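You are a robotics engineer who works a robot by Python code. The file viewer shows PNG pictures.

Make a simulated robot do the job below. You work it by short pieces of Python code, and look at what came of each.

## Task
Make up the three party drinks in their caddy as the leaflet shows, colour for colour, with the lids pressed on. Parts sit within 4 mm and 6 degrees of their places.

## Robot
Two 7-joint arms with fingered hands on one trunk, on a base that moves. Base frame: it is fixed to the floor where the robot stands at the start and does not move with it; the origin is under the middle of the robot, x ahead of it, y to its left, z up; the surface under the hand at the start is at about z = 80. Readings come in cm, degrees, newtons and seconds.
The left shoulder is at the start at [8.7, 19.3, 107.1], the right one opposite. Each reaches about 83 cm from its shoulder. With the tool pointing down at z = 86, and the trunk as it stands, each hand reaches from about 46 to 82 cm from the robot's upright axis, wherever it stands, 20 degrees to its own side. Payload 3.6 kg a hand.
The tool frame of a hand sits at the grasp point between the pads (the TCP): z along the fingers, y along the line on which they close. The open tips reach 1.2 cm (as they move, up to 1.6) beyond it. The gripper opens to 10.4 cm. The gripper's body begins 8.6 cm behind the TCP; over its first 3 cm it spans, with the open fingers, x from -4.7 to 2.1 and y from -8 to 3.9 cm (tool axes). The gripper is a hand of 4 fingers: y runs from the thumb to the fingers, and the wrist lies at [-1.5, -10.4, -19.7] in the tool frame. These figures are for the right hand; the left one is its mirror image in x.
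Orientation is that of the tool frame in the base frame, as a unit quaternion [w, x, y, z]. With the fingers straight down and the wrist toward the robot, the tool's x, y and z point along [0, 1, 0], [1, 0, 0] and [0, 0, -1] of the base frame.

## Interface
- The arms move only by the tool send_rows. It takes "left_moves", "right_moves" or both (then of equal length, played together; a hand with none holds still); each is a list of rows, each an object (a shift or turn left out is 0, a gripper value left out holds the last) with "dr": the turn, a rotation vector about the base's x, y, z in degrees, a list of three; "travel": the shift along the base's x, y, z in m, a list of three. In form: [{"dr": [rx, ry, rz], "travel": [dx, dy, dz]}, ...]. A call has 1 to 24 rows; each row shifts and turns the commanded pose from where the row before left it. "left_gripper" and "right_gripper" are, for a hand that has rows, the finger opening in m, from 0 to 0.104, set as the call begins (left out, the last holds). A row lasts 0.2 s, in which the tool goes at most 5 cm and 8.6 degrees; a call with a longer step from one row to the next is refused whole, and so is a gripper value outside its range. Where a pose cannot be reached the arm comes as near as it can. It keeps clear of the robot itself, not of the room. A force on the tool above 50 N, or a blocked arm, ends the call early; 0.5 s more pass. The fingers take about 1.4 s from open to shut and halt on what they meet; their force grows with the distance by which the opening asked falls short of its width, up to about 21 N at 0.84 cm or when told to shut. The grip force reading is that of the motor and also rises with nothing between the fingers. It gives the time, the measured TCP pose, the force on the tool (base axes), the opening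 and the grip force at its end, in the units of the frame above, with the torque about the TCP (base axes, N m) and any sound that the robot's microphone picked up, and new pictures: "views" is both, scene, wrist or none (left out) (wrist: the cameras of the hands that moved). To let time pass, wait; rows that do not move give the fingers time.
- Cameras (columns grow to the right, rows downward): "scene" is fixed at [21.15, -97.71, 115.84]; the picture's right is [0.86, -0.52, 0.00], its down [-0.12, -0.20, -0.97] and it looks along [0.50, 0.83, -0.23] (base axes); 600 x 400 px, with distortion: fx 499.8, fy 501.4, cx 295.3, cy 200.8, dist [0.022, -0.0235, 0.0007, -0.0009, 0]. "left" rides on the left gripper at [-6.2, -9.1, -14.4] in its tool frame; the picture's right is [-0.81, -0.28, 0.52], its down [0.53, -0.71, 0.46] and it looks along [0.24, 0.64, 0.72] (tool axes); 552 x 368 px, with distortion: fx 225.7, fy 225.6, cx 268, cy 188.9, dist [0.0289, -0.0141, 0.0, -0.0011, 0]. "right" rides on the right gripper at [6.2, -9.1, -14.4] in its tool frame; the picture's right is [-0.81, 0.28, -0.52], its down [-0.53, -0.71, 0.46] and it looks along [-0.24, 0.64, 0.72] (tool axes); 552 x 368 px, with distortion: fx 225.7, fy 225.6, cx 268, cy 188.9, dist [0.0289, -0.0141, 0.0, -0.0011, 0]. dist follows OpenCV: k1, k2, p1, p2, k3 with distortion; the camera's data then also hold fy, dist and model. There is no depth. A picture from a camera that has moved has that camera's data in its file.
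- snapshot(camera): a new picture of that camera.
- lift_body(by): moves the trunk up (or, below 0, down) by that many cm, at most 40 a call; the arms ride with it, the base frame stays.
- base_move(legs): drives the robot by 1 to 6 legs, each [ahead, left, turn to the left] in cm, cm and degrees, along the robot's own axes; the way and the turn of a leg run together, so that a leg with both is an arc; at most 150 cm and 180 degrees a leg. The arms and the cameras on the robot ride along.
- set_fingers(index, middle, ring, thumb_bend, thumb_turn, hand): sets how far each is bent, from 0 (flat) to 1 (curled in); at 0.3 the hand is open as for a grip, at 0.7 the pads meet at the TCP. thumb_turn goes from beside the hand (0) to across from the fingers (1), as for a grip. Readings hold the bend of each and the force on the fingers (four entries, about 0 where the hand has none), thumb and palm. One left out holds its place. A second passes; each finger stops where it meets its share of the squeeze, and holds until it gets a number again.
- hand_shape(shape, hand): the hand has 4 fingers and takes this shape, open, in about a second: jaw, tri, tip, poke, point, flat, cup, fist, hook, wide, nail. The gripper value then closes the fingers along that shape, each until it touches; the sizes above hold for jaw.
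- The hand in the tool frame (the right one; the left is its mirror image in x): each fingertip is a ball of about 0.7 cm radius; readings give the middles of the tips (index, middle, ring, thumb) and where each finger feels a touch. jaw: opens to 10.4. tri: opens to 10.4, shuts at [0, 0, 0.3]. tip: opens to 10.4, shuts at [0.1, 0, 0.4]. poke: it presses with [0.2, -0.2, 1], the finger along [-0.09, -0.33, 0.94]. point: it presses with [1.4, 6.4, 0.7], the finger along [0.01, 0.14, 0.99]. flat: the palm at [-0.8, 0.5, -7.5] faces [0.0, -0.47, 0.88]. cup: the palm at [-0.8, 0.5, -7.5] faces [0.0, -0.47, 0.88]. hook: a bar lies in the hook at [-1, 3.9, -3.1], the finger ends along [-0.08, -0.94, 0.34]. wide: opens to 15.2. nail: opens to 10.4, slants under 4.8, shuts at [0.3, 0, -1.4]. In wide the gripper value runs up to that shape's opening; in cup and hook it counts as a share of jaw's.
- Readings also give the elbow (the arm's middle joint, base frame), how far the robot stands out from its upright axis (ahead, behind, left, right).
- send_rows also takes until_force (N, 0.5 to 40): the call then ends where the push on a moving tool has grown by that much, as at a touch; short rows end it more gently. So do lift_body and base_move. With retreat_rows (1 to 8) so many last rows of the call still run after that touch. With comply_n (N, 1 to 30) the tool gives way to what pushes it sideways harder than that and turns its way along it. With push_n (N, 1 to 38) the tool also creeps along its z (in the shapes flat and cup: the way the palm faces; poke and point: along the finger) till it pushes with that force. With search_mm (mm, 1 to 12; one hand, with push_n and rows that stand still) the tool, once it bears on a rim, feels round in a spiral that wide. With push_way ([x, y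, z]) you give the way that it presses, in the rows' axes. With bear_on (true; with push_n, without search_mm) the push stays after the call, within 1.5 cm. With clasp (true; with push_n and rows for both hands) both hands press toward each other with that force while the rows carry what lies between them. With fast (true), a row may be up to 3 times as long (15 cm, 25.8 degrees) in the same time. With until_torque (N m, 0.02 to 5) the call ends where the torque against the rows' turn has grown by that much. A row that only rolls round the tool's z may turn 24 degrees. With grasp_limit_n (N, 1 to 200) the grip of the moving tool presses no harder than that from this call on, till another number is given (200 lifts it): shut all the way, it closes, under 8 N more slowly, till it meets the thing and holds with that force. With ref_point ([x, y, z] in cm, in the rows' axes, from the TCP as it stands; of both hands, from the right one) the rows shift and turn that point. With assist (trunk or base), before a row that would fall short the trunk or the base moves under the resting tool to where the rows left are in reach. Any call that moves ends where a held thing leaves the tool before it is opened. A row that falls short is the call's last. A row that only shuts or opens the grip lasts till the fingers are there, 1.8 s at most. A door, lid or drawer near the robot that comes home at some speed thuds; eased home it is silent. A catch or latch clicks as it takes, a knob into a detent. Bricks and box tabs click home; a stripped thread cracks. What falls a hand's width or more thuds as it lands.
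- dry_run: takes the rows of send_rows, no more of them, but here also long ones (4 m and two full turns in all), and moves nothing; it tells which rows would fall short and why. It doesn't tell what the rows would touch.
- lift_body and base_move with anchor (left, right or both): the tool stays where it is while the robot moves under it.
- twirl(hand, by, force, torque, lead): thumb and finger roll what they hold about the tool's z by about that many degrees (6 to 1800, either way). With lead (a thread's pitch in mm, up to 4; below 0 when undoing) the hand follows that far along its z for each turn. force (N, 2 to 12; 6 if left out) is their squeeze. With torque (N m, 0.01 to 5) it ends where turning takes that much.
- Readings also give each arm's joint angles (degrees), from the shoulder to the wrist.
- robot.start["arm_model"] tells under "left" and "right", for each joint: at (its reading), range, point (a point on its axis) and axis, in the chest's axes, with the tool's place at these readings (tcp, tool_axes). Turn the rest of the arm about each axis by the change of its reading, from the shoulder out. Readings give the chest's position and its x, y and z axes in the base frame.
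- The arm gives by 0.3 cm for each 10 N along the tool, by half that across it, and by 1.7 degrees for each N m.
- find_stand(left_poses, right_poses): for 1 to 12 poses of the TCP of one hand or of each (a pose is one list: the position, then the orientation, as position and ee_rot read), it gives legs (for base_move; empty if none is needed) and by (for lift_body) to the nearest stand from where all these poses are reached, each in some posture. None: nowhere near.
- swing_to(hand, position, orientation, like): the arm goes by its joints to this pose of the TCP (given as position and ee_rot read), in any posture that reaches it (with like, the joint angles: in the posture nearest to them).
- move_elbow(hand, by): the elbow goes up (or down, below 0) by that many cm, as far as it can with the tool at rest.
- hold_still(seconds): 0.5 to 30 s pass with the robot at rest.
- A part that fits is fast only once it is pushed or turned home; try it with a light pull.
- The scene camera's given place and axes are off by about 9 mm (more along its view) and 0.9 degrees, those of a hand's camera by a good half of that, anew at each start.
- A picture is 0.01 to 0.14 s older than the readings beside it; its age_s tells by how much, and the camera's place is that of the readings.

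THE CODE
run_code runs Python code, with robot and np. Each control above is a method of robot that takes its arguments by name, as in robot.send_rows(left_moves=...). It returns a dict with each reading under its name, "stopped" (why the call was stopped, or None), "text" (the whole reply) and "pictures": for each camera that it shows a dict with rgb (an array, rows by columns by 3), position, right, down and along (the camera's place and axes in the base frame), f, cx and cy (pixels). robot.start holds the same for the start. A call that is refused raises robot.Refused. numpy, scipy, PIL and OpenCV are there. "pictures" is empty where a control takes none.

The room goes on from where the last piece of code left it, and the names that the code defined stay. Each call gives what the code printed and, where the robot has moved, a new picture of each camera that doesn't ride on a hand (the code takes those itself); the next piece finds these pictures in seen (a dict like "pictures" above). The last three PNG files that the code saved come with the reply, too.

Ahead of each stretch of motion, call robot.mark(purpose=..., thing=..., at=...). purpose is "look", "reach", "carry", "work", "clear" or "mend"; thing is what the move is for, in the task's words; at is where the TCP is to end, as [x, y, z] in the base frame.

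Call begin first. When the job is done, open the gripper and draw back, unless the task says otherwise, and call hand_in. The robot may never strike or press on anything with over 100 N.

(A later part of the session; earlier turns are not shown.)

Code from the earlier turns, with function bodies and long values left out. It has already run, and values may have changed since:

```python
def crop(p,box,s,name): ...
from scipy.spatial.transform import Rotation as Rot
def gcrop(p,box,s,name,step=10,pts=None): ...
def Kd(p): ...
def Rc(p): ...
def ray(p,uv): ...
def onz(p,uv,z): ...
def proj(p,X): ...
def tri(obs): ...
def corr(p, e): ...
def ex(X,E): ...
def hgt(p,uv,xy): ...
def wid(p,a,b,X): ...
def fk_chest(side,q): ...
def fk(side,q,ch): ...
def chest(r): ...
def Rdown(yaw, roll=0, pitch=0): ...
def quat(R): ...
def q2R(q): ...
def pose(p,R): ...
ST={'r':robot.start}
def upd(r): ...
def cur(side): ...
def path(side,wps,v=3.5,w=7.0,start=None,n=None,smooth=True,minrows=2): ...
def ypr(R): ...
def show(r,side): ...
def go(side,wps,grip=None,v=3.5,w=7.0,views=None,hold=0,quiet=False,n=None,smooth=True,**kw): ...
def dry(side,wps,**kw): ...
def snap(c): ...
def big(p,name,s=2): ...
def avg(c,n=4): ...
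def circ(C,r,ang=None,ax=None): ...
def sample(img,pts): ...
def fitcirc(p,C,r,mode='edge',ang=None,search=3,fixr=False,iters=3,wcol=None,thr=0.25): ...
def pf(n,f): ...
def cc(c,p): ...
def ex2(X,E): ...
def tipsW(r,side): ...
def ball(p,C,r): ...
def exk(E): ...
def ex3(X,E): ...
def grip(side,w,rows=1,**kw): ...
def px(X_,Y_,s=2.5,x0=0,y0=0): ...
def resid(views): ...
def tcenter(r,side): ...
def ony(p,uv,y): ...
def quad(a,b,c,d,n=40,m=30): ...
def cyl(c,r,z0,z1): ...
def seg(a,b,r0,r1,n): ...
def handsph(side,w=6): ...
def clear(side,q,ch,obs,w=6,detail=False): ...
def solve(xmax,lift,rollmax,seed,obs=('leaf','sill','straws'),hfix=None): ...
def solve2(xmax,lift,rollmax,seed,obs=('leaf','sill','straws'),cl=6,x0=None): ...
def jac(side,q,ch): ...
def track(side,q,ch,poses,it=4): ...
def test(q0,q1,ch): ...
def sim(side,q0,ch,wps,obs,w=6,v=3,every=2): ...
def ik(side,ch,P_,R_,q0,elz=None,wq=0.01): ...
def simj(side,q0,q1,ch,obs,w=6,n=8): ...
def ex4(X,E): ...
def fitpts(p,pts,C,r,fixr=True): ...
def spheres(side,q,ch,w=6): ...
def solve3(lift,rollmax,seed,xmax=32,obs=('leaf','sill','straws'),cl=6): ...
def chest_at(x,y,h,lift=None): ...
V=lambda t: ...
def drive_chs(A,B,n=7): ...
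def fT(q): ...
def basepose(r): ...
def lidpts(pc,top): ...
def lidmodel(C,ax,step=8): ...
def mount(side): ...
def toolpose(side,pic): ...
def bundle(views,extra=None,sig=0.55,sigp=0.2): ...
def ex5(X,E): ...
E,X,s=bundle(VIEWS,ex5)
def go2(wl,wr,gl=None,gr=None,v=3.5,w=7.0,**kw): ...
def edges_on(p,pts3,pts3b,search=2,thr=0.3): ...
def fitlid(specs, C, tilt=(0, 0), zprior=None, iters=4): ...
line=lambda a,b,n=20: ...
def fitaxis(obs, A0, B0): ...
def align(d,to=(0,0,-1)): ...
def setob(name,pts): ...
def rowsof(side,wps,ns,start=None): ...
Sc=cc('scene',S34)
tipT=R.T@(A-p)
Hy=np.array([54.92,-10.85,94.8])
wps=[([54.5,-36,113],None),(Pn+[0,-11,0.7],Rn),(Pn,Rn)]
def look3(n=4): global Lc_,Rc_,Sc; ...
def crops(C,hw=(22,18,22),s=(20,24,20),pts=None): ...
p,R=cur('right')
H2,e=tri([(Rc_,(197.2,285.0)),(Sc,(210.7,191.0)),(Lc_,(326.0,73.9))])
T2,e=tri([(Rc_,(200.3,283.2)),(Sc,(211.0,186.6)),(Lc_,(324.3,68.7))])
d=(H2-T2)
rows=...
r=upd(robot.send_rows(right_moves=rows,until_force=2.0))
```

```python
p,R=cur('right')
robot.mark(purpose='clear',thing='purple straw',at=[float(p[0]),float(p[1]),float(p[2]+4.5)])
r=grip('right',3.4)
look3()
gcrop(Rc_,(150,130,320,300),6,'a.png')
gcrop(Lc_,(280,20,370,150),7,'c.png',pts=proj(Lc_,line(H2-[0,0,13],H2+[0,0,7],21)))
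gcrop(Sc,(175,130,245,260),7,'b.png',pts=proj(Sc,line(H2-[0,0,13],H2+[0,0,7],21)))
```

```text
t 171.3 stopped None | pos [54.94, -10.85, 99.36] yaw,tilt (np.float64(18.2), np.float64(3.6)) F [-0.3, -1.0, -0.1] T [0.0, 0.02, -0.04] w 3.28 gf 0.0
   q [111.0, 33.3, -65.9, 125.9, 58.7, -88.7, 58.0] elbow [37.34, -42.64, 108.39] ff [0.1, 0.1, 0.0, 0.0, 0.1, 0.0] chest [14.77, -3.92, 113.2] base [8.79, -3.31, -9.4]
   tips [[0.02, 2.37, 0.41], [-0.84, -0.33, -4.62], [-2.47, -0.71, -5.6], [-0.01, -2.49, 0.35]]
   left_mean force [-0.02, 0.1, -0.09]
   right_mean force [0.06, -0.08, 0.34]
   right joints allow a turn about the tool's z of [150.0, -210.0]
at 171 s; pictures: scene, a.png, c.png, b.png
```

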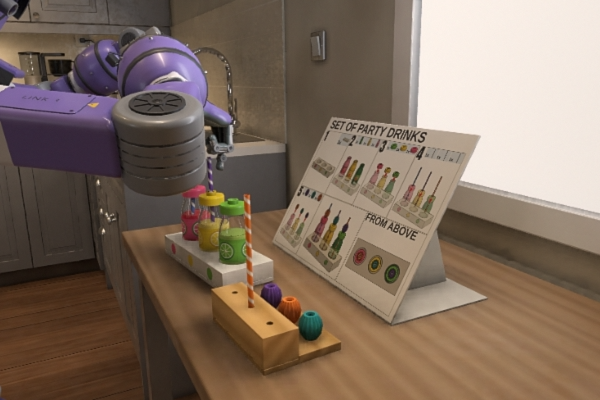

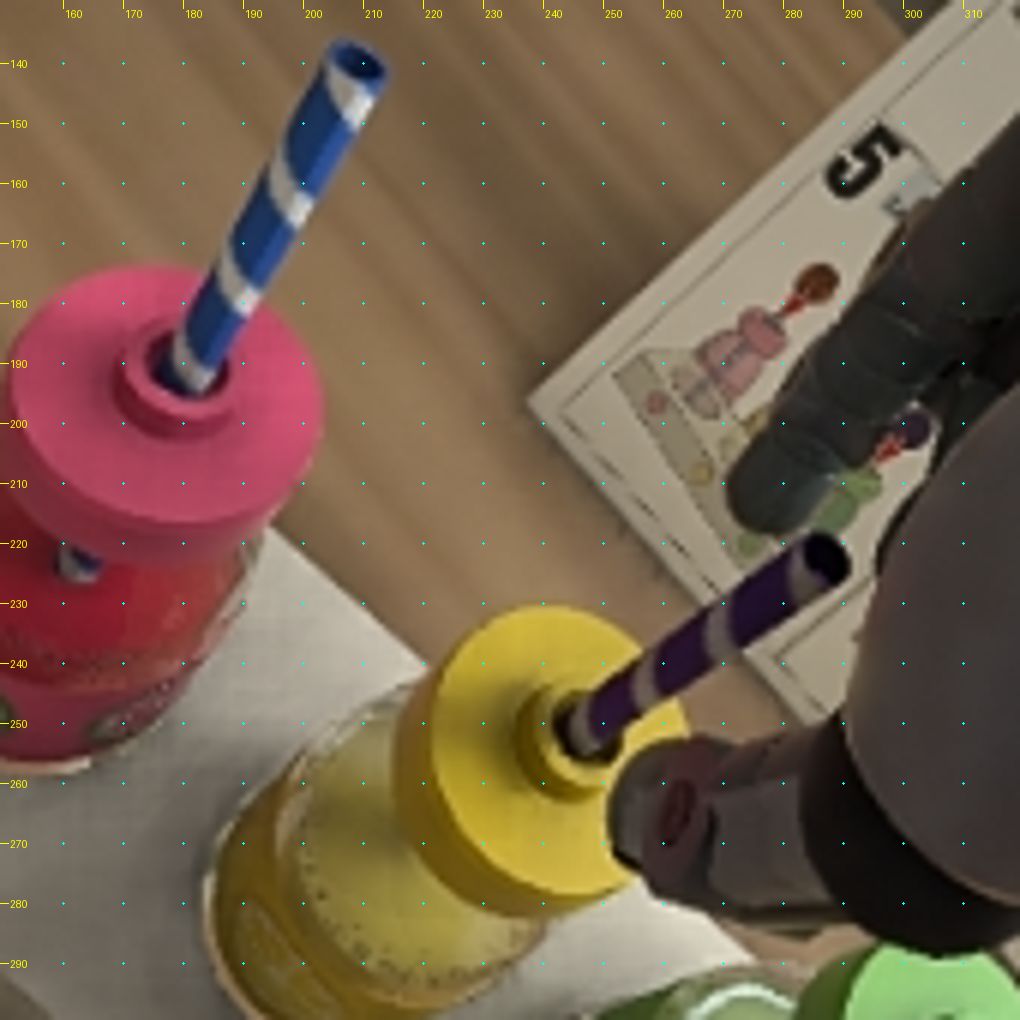

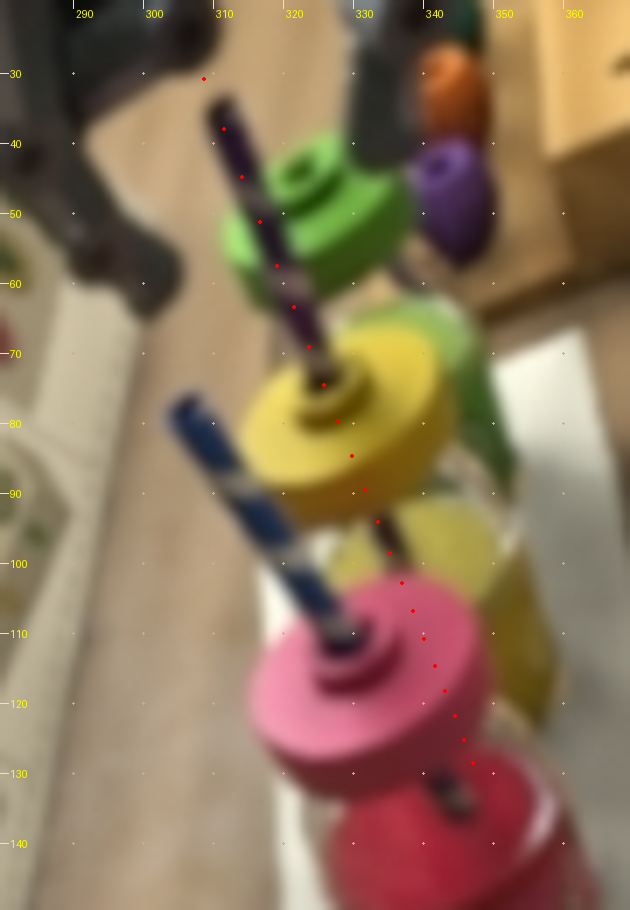

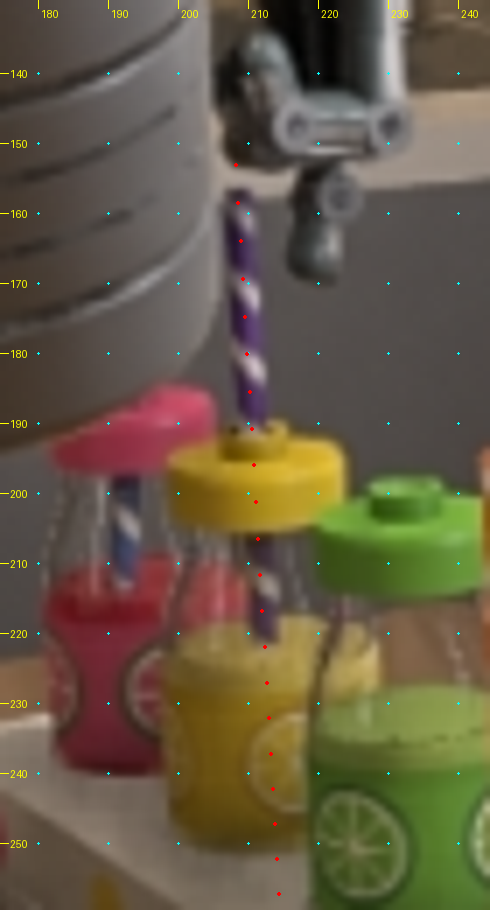

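```python
tB,e=tri([(Rc_,(209,139.7)),(Lc_,(305.8,77.5)),(Sc,(194.9,151.7))]);print(tB,e)
hB,e=tri([(Rc_,(180.7,190.7)),(Lc_,(329.2,110.8)),(Sc,(193,183.8))]);print(hB,e)
print(np.degrees(np.arctan2(*(tB-hB)[[1,0]])))
A,B,res=fitaxis([(Sc,[(194.9,152),(193.4,184),(192.3,212)]),(Lc_,[(305.8,78),(328.7,110.3),(345.7,135)]),(Rc_,[(209,139.7),(182,190.5),(162.5,223)])],np.array([54.3,-2.6,81.5]),np.array([54.3,-2.6,101.2]))
print(A,B,res,np.degrees(np.arctan2(*(B-A)[[1,0]])))
tP,e=tri([(Rc_,(287.3,223.2)),(Lc_,(311,35.5)),(Sc,(208.6,156.7))]);print(tP,e)
print(tri([(Rc_,(247.3,250.8)),(Sc,(210.7,191.0)),(Lc_,(326.0,73.9))]))
```

```text
[ 55.17  -2.43 101.18] [array([1.3, 1.6]), array([-0.7,  1.2]), array([-0.8, -0.5])]
[54.3 -2.7 94.9] [array([1.1, 1. ]), array([-0.3,  0.9]), array([-0.5, -0.5])]
17.55761582721791
[52.63 -3.22 81.5 ] [ 55.16  -2.43 101.2 ] [-0.16 -0.14 -0.17 -0.09 -0.13 -0.1   0.13  0.04  0.14] 17.351219023992808
[ 54.89 -10.75 101.21] [array([0.1, 0.9]), array([-0.6,  0.5]), array([-0.3, -0.2])]
(array([ 54.88, -10.8 ,  94.86]), [array([0.6, 0.9]), array([-0.3, -0.4]), array([-0.3,  0.9])])
at 171 s; pictures: none, as the robot has not moved
```

```python
p,R=cur('right');Rm=Rdown(18);Pm=np.array([54.33,-2.66,99.6]);yv=Rm[:,1]
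robot.mark(purpose='mend',thing='blue straw',at=Pm.tolist())
wps=[(p+[0,0,3.2],R),((p+Pm)/2*[1,1,0]+[0.2,0,104.3],Rm),(Pm+0.55*yv+[0,0,3.2],Rm),(Pm,Rm)]
sim('right',np.array(ST['r']['right_joint angles']),chest(ST['r']),wps,['sO','sB'],w=3.4,every=1)
r=go('right',wps,v=2.2,hold=1)
look3(3)
gcrop(Rc_,(190,170,330,300),7,'a.png')
gcrop(Lc_,(280,20,370,150),7,'c.png',pts=proj(Lc_,line(hB-[0,0,13],hB+[0,0,7],21)))
```

```text
0 [ 55. -11.  99.] err 0.0 [111.  33. -66. 126.  59. -89.  58.] el [ 38. -42. 108.] {'sO': (7.6, 44), 'sB': (5.9, 2), 'table': (19.2, 0)}
1 [ 55. -11. 101.] err 0.0 [113.  33. -65. 125.  61. -90.  58.] el [ 38. -42. 109.] {'sO': (7.9, 44), 'sB': (6.0, 1), 'table': (20.8, 0)}
2 [ 55. -11. 103.] err 0.0 [115.  32. -63. 123.  64. -92.  57.] el [ 38. -42. 111.] {'sO': (8.3, 44), 'sB': (6.1, 0), 'table': (22.9, 0)}
3 [ 55.  -8. 104.] err 0.0 [119.  26. -64. 119.  66. -95.  59.] el [ 40. -39. 112.] {'sO': (8.0, 44), 'sB': (4.2, 0), 'table': (23.5, 34)}
4 [ 55.  -5. 104.] err 0.0 [120.  20. -66. 116.  65. -96.  62.] el [ 42. -36. 113.] {'sO': (8.1, 44), 'sB': (2.5, 0), 'table': (23.6, 34)}
5 [ 55.  -3. 103.] err 0.0 [120.  16. -68. 115.  63. -96.  64.] el [ 43. -34. 112.] {'sO': (8.1, 44), 'sB': (2.0, 8), 'table': (23.1, 0)}
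6 [ 55.  -3. 101.] err 0.0 [118.  16. -70. 116.  60. -95.  65.] el [ 43. -34. 111.] {'sO': (7.1, 44), 'sB': (1.3, 8), 'table': (21.1, 0)}
7 [ 54.  -3. 100.] err 0.0 [116.  17. -71. 118.  58. -94.  66.] el [ 42. -35. 110.] {'sO': (6.4, 44), 'sB': (1.2, 8), 'table': (19.7, 0)}
t 173.6 stopped None | pos [54.17, -2.35, 99.53] yaw,tilt (np.float64(17.7), np.float64(0.4)) F [-0.1, 0.0, -0.4] T [-0.01, 0.0, 0.0] w 3.28 gf 0.0
   q [116.1, 16.3, -70.8, 117.3, 58.5, -95.0, 66.1] elbow [42.28, -34.48, 110.35] ff [0.0, 0.0, 0.0, 0.0, 0.1, 0.0] chest [14.77, -3.91, 113.2] base [8.79, -3.31, -9.4]
   tips [[0.02, 2.37, 0.41], [-0.84, -0.33, -4.62], [-2.47, -0.71, -5.6], [-0.01, -2.49, 0.35]]
   right joints allow a turn about the tool's z of [140.0, -200.0]
at 174 s; pictures: scene, a.png, c.png
```

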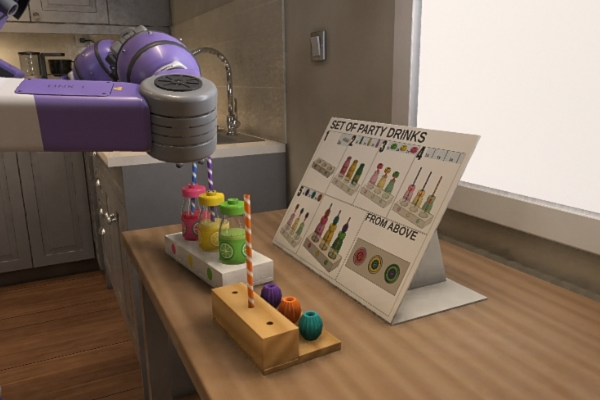

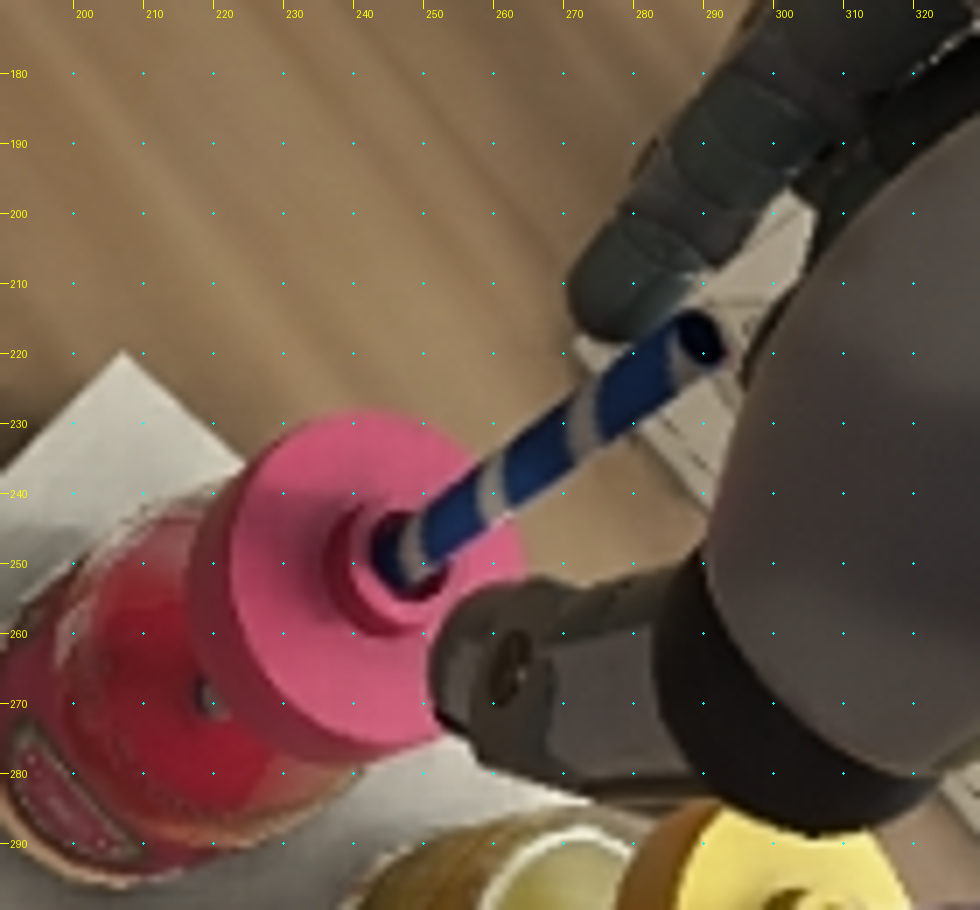

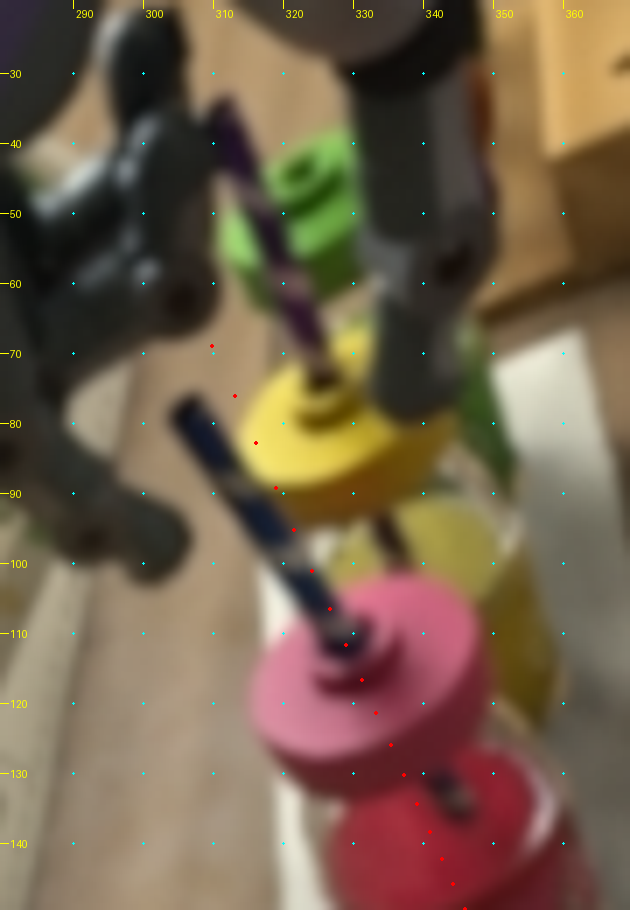

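```python
p,R=cur('right')
h=onz(Rc_,(248.3,248.7),94.8);print(h,R.T@(h-p))
t=onz(Rc_,(289.7,217.7),101.15);print(t,R.T@(t-p))
tw=np.array([p+R@np.array(t) for t in ST['r']['right_fingertips']]);print(proj(Rc_,tw))
print(Rc_['position'],p+R@np.array([6.2,-9.1,-14.4]))
```

```text
[54.36 -2.65 94.8 ] [-0.34  0.12  4.73]
[ 55.1   -2.37 101.15] [-0.3   0.87 -1.62]
[[276.65 210.49]
 [320.15 219.91]
 [350.72 232.86]
 [260.16 262.51]]
[ 43.65   0.98 113.71] [ 43.69   0.85 113.97]
at 174 s; pictures: none, as the robot has not moved
```

```python
d=R@np.array([-0.3,0.08,0])
r=upd(robot.send_rows(right_moves=[{'travel':[d[0]/100,d[1]/100,0]}]));show(r,'right')
r=grip('right',0,grasp_limit_n=3)
look3(3)
gcrop(Rc_,(190,170,330,300),7,'a.png',pts=proj(Rc_,line(hB-[0,0,13],hB+[0,0,7],21)))
gcrop(Lc_,(280,20,370,150),7,'c.png',pts=proj(Lc_,line(hB-[0,0,13],hB+[0,0,7],21)))
gcrop(Sc,(170,140,240,250),8,'b.png',pts=proj(Sc,line(hB-[0,0,13],hB+[0,0,7],21)))
```

```text
t 174.2 stopped None | pos [54.47, -2.71, 99.68] yaw,tilt (np.float64(17.7), np.float64(0.4)) F [0.0, -0.8, 0.4] T [-0.01, 0.02, -0.04] w 3.28 gf 0.0
   q [116.0, 16.8, -70.7, 117.3, 58.6, -94.8, 65.6] elbow [42.48, -34.87, 110.35] ff [0.0, 0.1, 0.1, 0.1, 0.1, 0.0] chest [14.77, -3.93, 113.2] base [8.79, -3.31, -9.4]
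   tips [[0.02, 2.37, 0.41], [-0.84, -0.33, -4.62], [-2.47, -0.71, -5.6], [-0.01, -2.49, 0.35]]
   right joints allow a turn about the tool's z of [140.0, -200.0]
t 175.7 stopped None | pos [54.48, -2.7, 99.69] yaw,tilt (np.float64(17.7), np.float64(0.4)) F [0.5, 0.7, 0.7] T [-0.03, 0.01, 0.02] w 0.03 gf 3.3
   q [116.0, 16.8, -70.7, 117.3, 58.6, -94.8, 65.6] elbow [42.16, -34.38, 110.1] ff [3.7, 0.0, 0.1, 0.0, 3.2, 0.0] chest [14.78, -3.92, 113.2] base [8.79, -3.31, -9.4]
   tips [[0.22, 0.73, 0.47], [-0.93, -0.42, -4.86], [-2.55, -0.69, -5.71], [-0.09, -1.14, 0.27]]
   left_mean force [-0.08, 0.16, 0.01]
   right_mean force [0.43, 0.16, 0.2]
   right_touch [[0.16, 0.21, 0.52], None, None, [0.27, -0.46, 0.41]]
   right joints allow a turn about the tool's z of [140.0, -200.0]
at 176 s; pictures: scene, a.png, c.png, b.png
```

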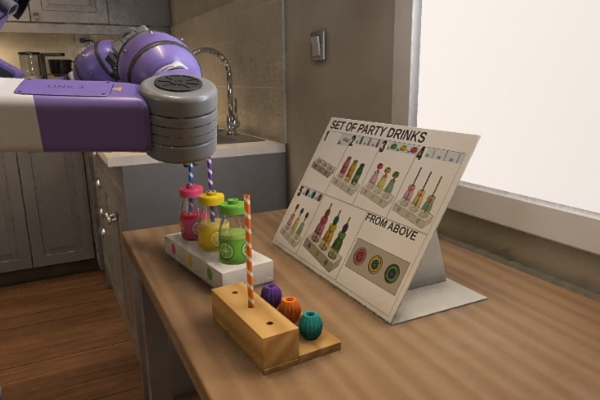

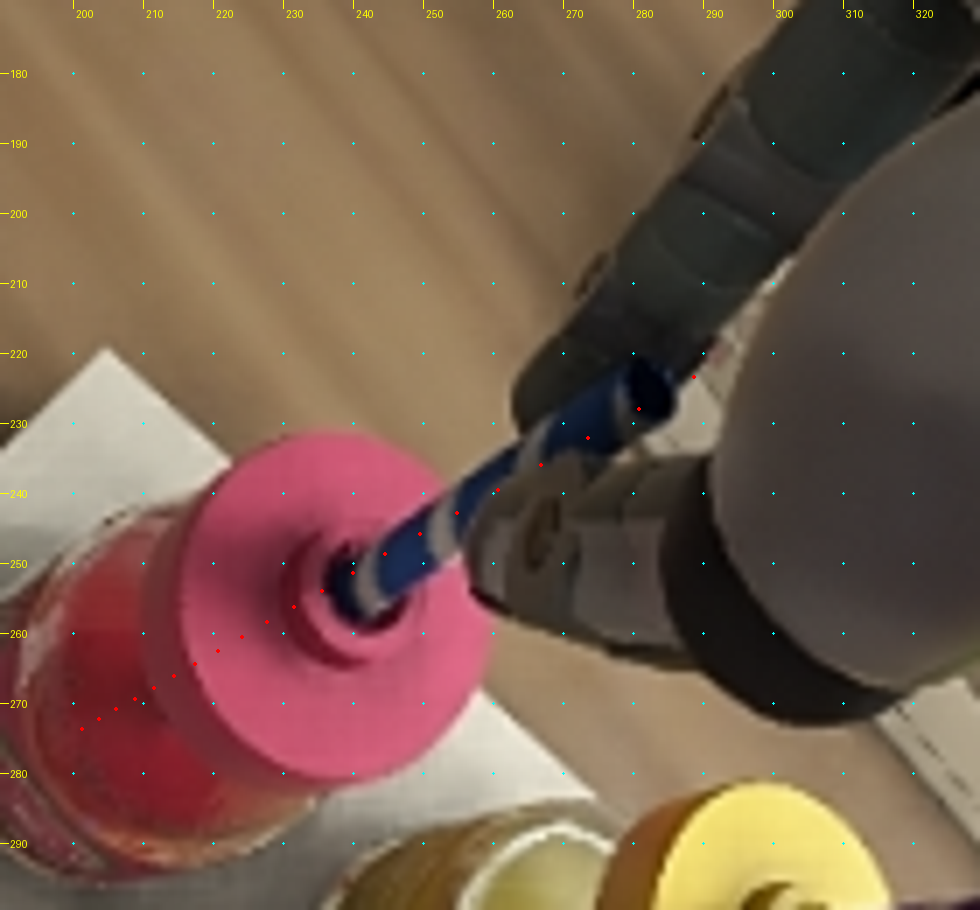

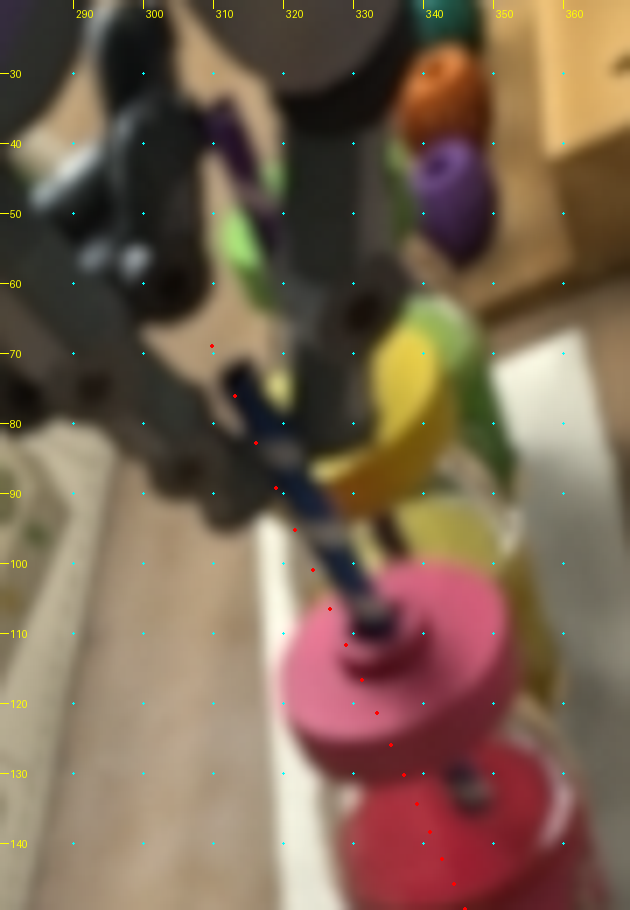

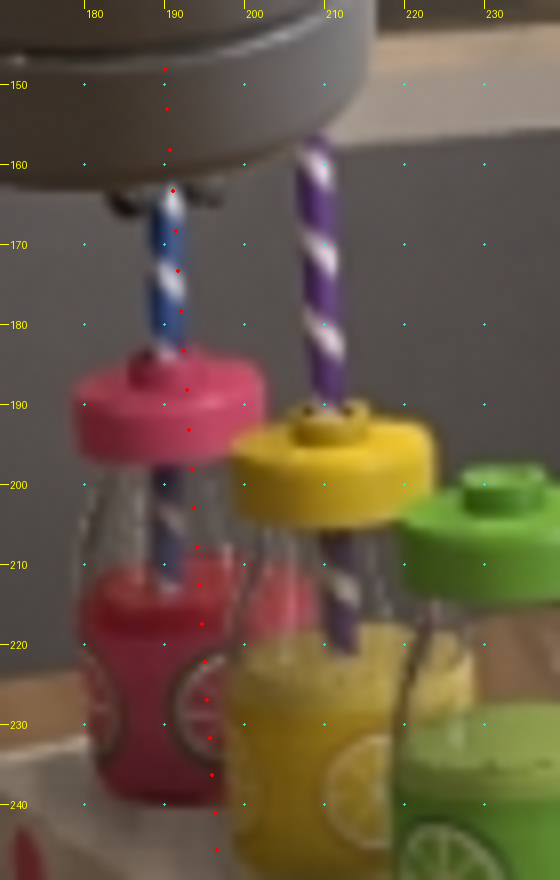

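```python
p,R=cur('right')
Rn=align(R@np.array([0,-0.97,17.8]))@R
robot.mark(purpose='mend',thing='blue straw',at=[float(p[0]),float(p[1]),float(p[2]+0.6)])
dr=np.degrees(Rot.from_matrix(Rn@R.T).as_rotvec());print(dr)
r=upd(robot.send_rows(right_moves=[{'travel':[0,0,0.001]},{'travel':[0,0,0.0015],'dr':(dr/3).tolist()},{'travel':[0,0,0.0015],'dr':(dr/3).tolist()},{'travel':[0,0,0.002],'dr':(dr/3).tolist()},{'travel':[0,0,0]}]));show(r,'right')
look3(3)
gcrop(Rc_,(190,170,330,300),7,'a.png',pts=proj(Rc_,line(hB-[0,0,13],hB+[0,0,7],21)))
gcrop(Lc_,(280,20,370,150),7,'c.png',pts=proj(Lc_,line(hB-[0,0,13],hB+[0,0,7],21)))
gcrop(Sc,(170,140,240,250),8,'b.png',pts=proj(Sc,line(hB-[0,0,13],hB+[0,0,7],21)))
```

```text
[ 1.16 -3.27  0.  ]
t 177.0 stopped None | pos [54.44, -2.71, 100.26] yaw,tilt (np.float64(17.7), np.float64(3.5)) F [-0.5, -0.3, -1.5] T [0.0, 0.0, -0.03] w 0.19 gf 2.7
   q [115.8, 17.9, -70.6, 120.3, 55.5, -94.3, 67.1] elbow [42.22, -35.24, 110.12] ff [3.2, 0.0, 0.0, 0.0, 3.3, 0.1] chest [14.77, -3.92, 113.2] base [8.79, -3.31, -9.4]
   tips [[0.07, 0.72, 0.41], [-0.82, -0.38, -5.35], [-2.54, -0.55, -6.09], [-0.03, -1.25, 0.32]]
   right_touch [[0.29, 0.16, 0.36], None, None, [0.2, -0.6, 0.31]]
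   right joints allow a turn about the tool's z of [140.0, -210.0]
at 177 s; pictures: scene, a.png, c.png, b.png
```

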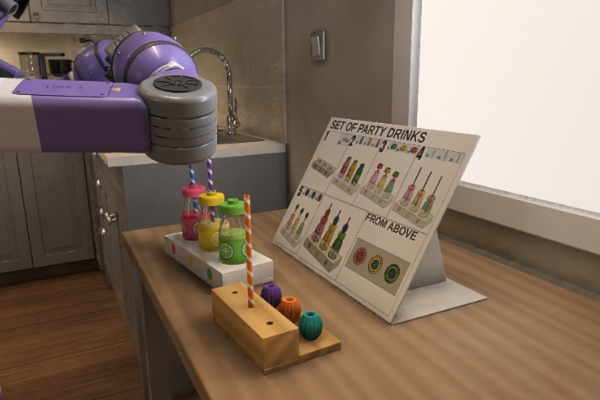

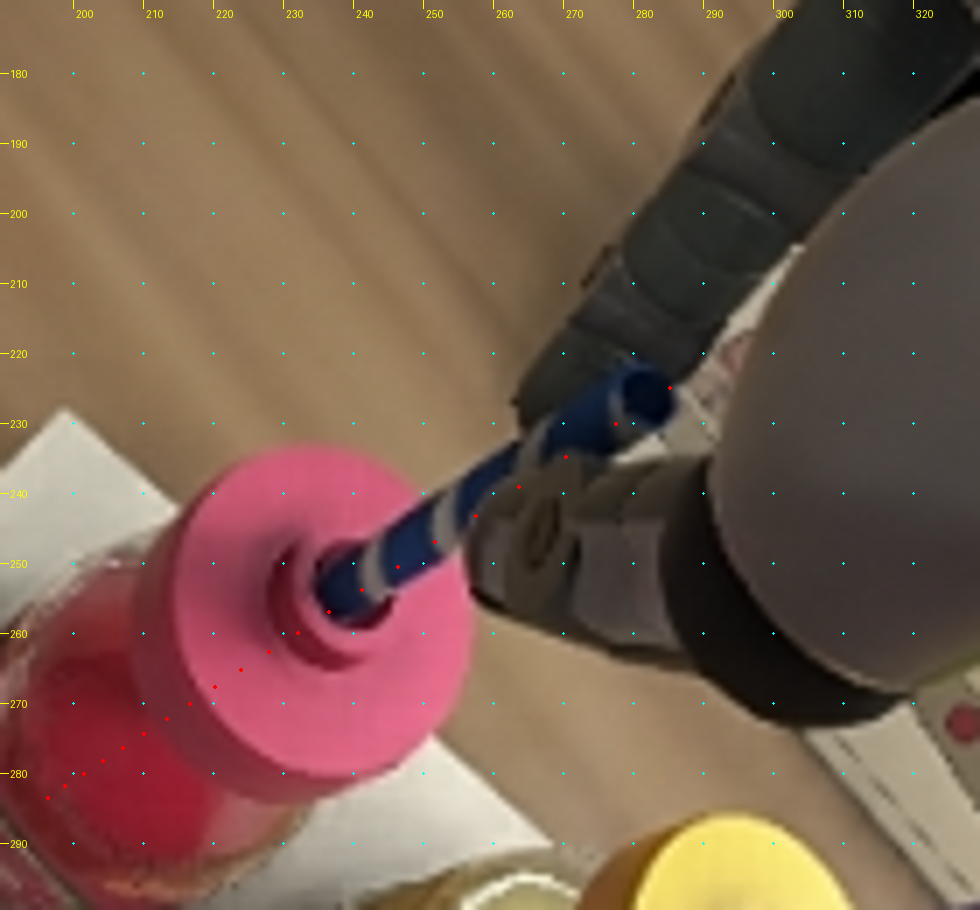

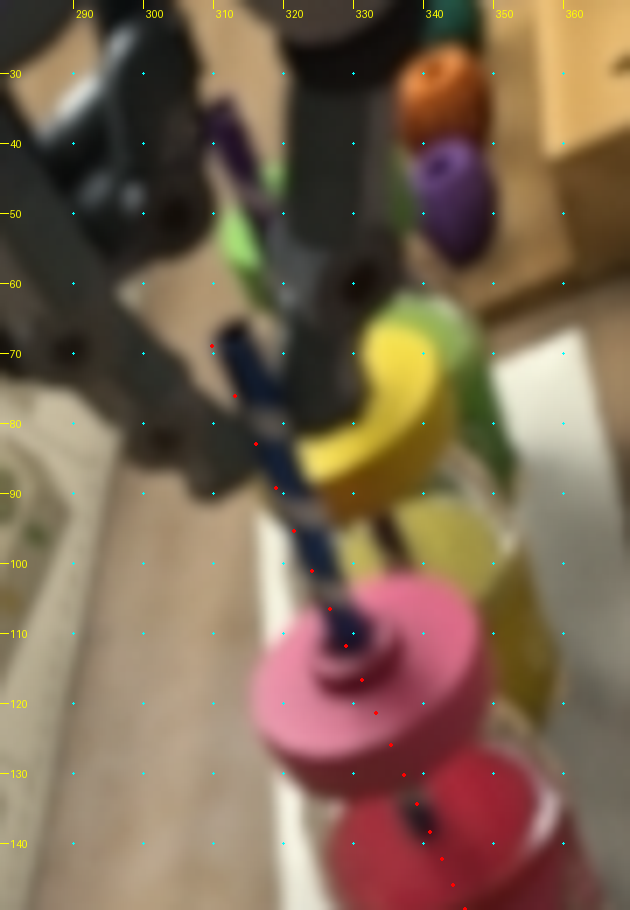

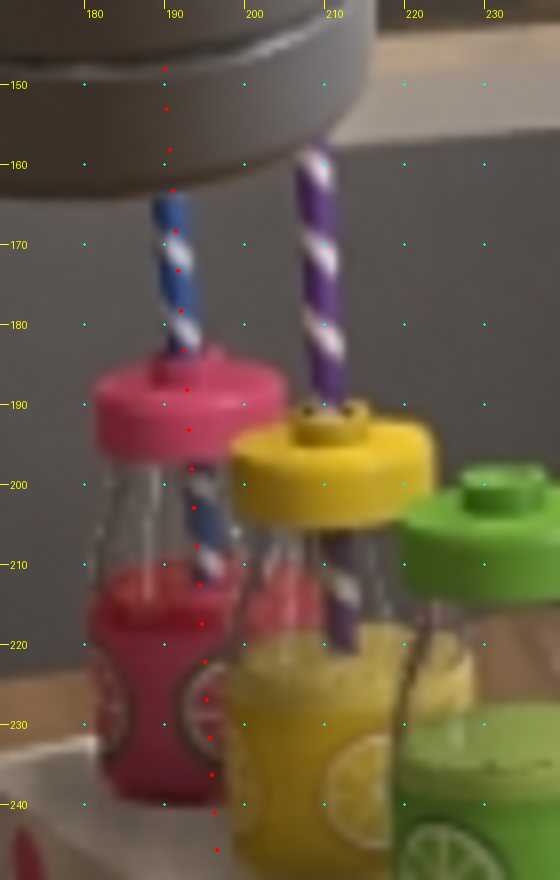

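```python
look3(6)
p,R=cur('right')
gcrop(Lc_,(300,55,355,145),11,'c.png',step=5)
gcrop(Sc,(175,155,215,220),15,'b.png',step=5)
hB2,e=tri([(Rc_,(240,253.2)),(Lc_,(329.2,110.8)),(Sc,(193,183.8))]);print(hB2,e)
A,B,res=fitaxis([(Sc,[(190.7,164),(192.5,183),(195.6,212)]),(Lc_,[(312.9,67.5),(329,108),(339.7,137)]),(Rc_,[(282,226.3),(238.5,253.8)])],np.array([54.3,-2.6,81.6]),np.array([54.3,-2.6,99.8]))
print(A,B,res,np.degrees(np.arctan2(np.linalg.norm((A-B)[:2]),B[2]-A[2])),A+(B-A)*(94.8-81.6)/18.2)
```

```text
[54.31 -2.71 94.86] [array([1.2, 0.8]), array([-0.2,  1.1]), array([-0.4, -0.3])]
[54.77 -2.83 81.6 ] [54.06 -2.61 99.8 ] [-0.13 -0.07 -0.05 -0.08 -0.14 -0.07  0.02  0.13] 2.3373275978121684 [54.25 -2.67 94.8 ]
at 177 s; pictures: c.png, b.png
```

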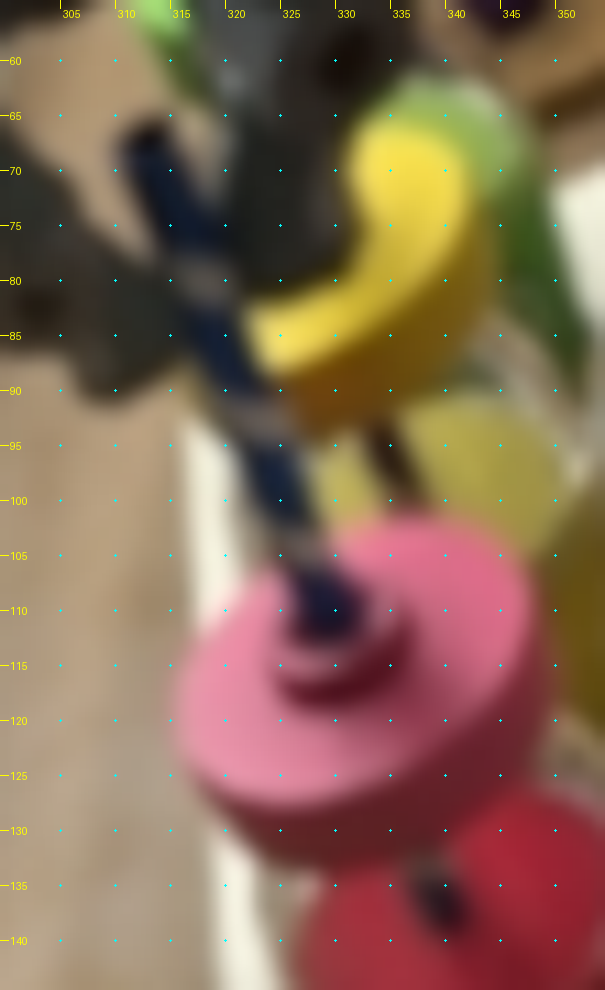

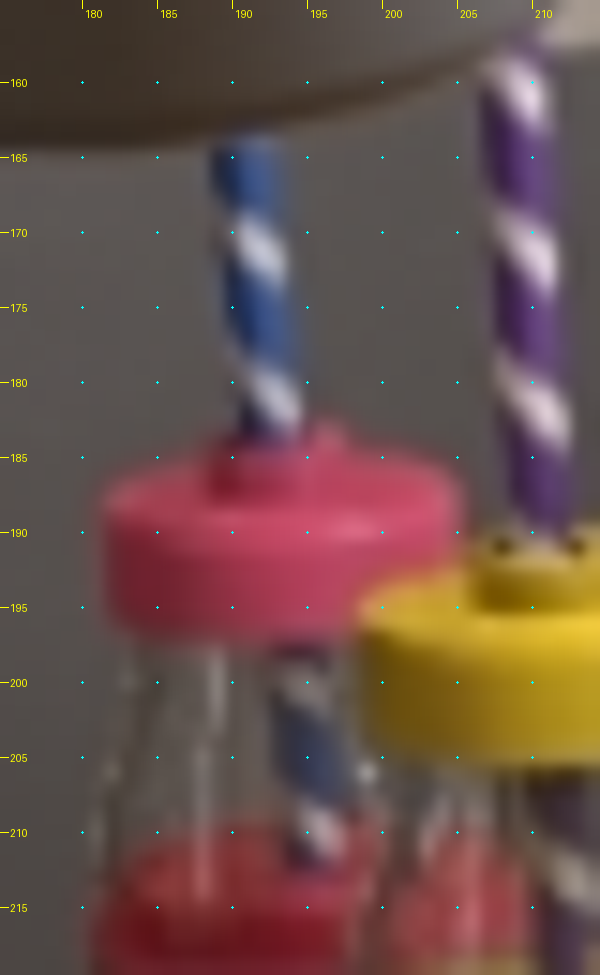

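```python
dr=np.degrees(Rot.from_matrix(align(A-B)).as_rotvec())*0.6;print(dr)
r=upd(robot.send_rows(right_moves=[{'travel':[0.0011,-0.0004,0],'dr':(dr/2).tolist()},{'travel':[0.0011,-0.0004,-0.0005],'dr':(dr/2).tolist()}]+[{'travel':[0,0,-0.0012]}]*7,until_force=1.5));show(r,'right')
look3(4)
gcrop(Rc_,(190,170,330,300),7,'a.png',pts=proj(Rc_,line(hB-[0,0,13],hB+[0,0,7],21)))
gcrop(Lc_,(280,20,370,150),7,'c.png',pts=proj(Lc_,line(hB-[0,0,13],hB+[0,0,7],21)))
gcrop(Sc,(170,140,240,250),8,'b.png',pts=proj(Sc,line(hB-[0,0,13],hB+[0,0,7],21)))
```

```text
[0.41 1.34 0.  ]
t 179.4 stopped stopped in row 9 (right hand): the force on the tool changed by as much as was asked; the commanded pose now lies on the row's line, as far along as the tool got | pos [54.77, -2.97, 99.55] yaw,tilt (np.float64(17.6), np.float64(2.3)) F [-0.5, -0.6, 1.4] T [0.0, -0.01, 0.03] w 0.23 gf 2.7
   q [114.8, 18.2, -70.5, 119.2, 56.1, -93.5, 66.2] elbow [41.95, -35.16, 109.71] ff [3.4, 0.0, 0.0, 0.0, 3.7, 0.0] chest [14.77, -3.92, 113.2] base [8.79, -3.31, -9.4]
   tips [[0.07, 0.72, 0.41], [-0.82, -0.38, -5.35], [-2.54, -0.55, -6.09], [0.02, -1.04, 0.35]]
   right_touch [[0.27, 0.26, 0.43], None, None, [0.17, -0.46, 0.29]]
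   right joints allow a turn about the tool's z of [140.0, -210.0]
   stopped in row 9 (right hand) the force on the tool changed by as much as was asked; the commanded pose now lies on the row's line, as far along as the tool got
at 179 s; pictures: scene, a.png, c.png, b.png
```

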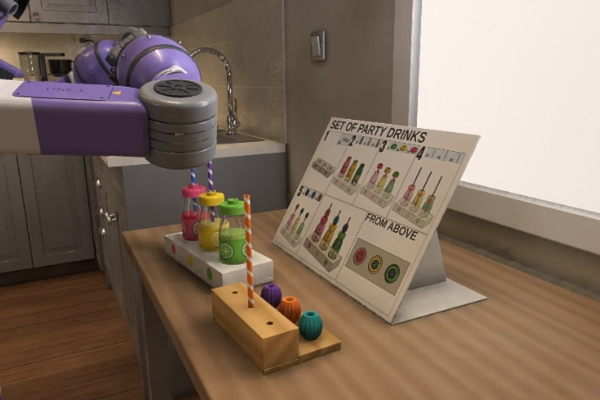

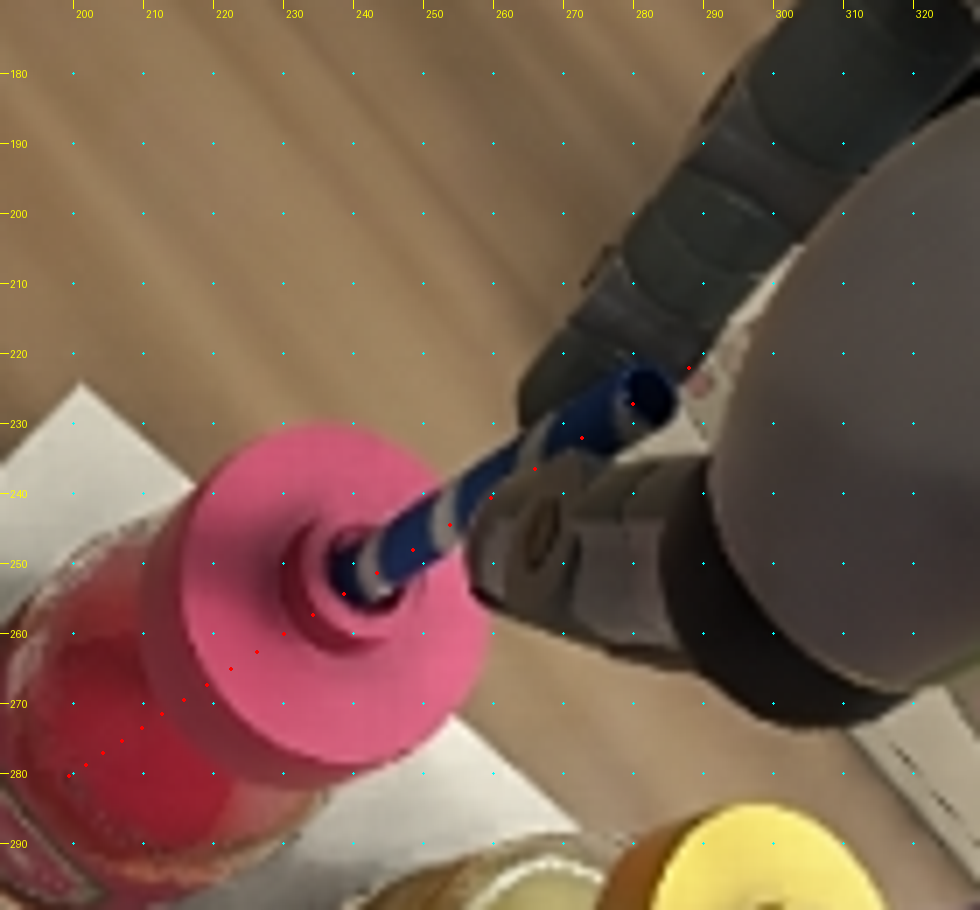

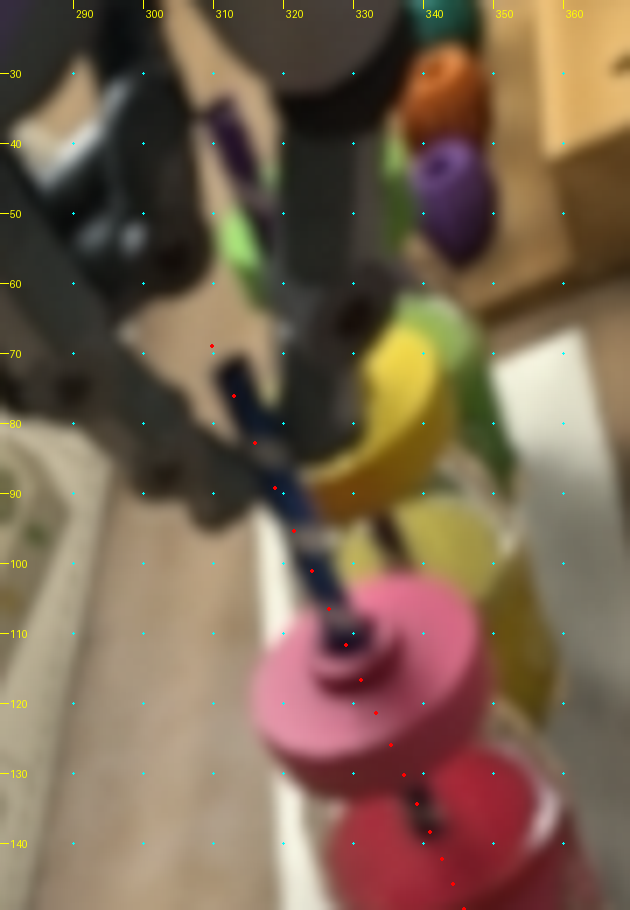

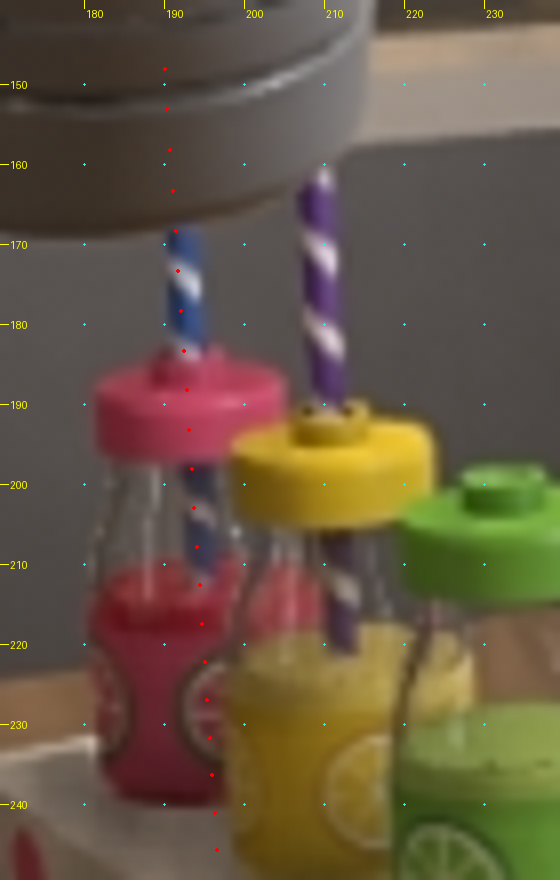

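```python
p,R=cur('right')
robot.mark(purpose='clear',thing='blue straw',at=[float(p[0]),float(p[1]),float(p[2]+4.5)])
r=grip('right',2.6)
Rg=Rdown(10);Pg=np.array([48.82,-39.77,98.6])-Rg@np.array([0.02,-0.05,0])
p,R=cur('right')
robot.mark(purpose='reach',thing='orange straw',at=Pg.tolist())
wps=[(p+[0,0,3.6],R),(p+[-0.6,-4,5.6],None),(Pg+[0.8,5,6.3],Rg),(Pg+[0,0,4.0],Rg)]
r=go('right',wps,hold=1)
look3(4)
p,R=cur('right')
gcrop(Rc_,(190,170,330,300),7,'a.png',pts=proj(Rc_,np.array([[48.82,-39.77,100.57],X['sbO']])))
gcrop(Lc_,(280,20,370,150),7,'c.png',pts=proj(Lc_,line(hB-[0,0,13],hB+[0,0,7],21)))
gcrop(Sc,(170,140,260,250),8,'b.png',pts=proj(Sc,line(hB-[0,0,13],hB+[0,0,7],21)))
```

```text
t 181.0 stopped None | pos [54.78, -2.97, 99.53] yaw,tilt (np.float64(17.6), np.float64(2.3)) F [0.0, 0.1, 0.6] T [0.01, 0.01, 0.01] w 2.35 gf 0.1
   q [114.8, 18.2, -70.6, 119.2, 56.1, -93.4, 66.2] elbow [41.95, -35.16, 109.71] ff [0.0, 0.0, 0.0, 0.1, 0.1, 0.0] chest [14.77, -3.92, 113.2] base [8.79, -3.31, -9.4]
   tips [[0.02, 1.98, 0.52], [-0.86, -0.43, -4.62], [-2.43, -0.77, -5.49], [0.07, -2.1, 0.25]]
   left_mean force [0.22, -0.11, -0.02]
   right_mean force [0.01, -0.04, 0.42]
   right joints allow a turn about the tool's z of [140.0, -210.0]
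t 184.1 stopped None | pos [48.61, -39.76, 102.61] yaw,tilt (np.float64(10.3), np.float64(0.1)) F [-0.5, -0.5, -0.3] T [-0.02, -0.04, -0.03] w 2.35 gf 0.0
   q [98.9, 83.2, -45.3, 123.0, 87.7, -75.3, 20.2] elbow [14.12, -54.68, 112.02] ff [0.0, 0.1, 0.0, 0.2, 0.0, 0.0] chest [14.8, -3.98, 113.25] base [8.79, -3.3, -9.4]
   tips [[-0.05, 2.07, 0.52], [-0.86, -0.43, -4.62], [-2.43, -0.77, -5.49], [0.07, -2.1, 0.25]]
   right joints allow a turn about the tool's z of [160.0, -180.0]
at 184 s; pictures: scene, a.png, c.png, b.png
```

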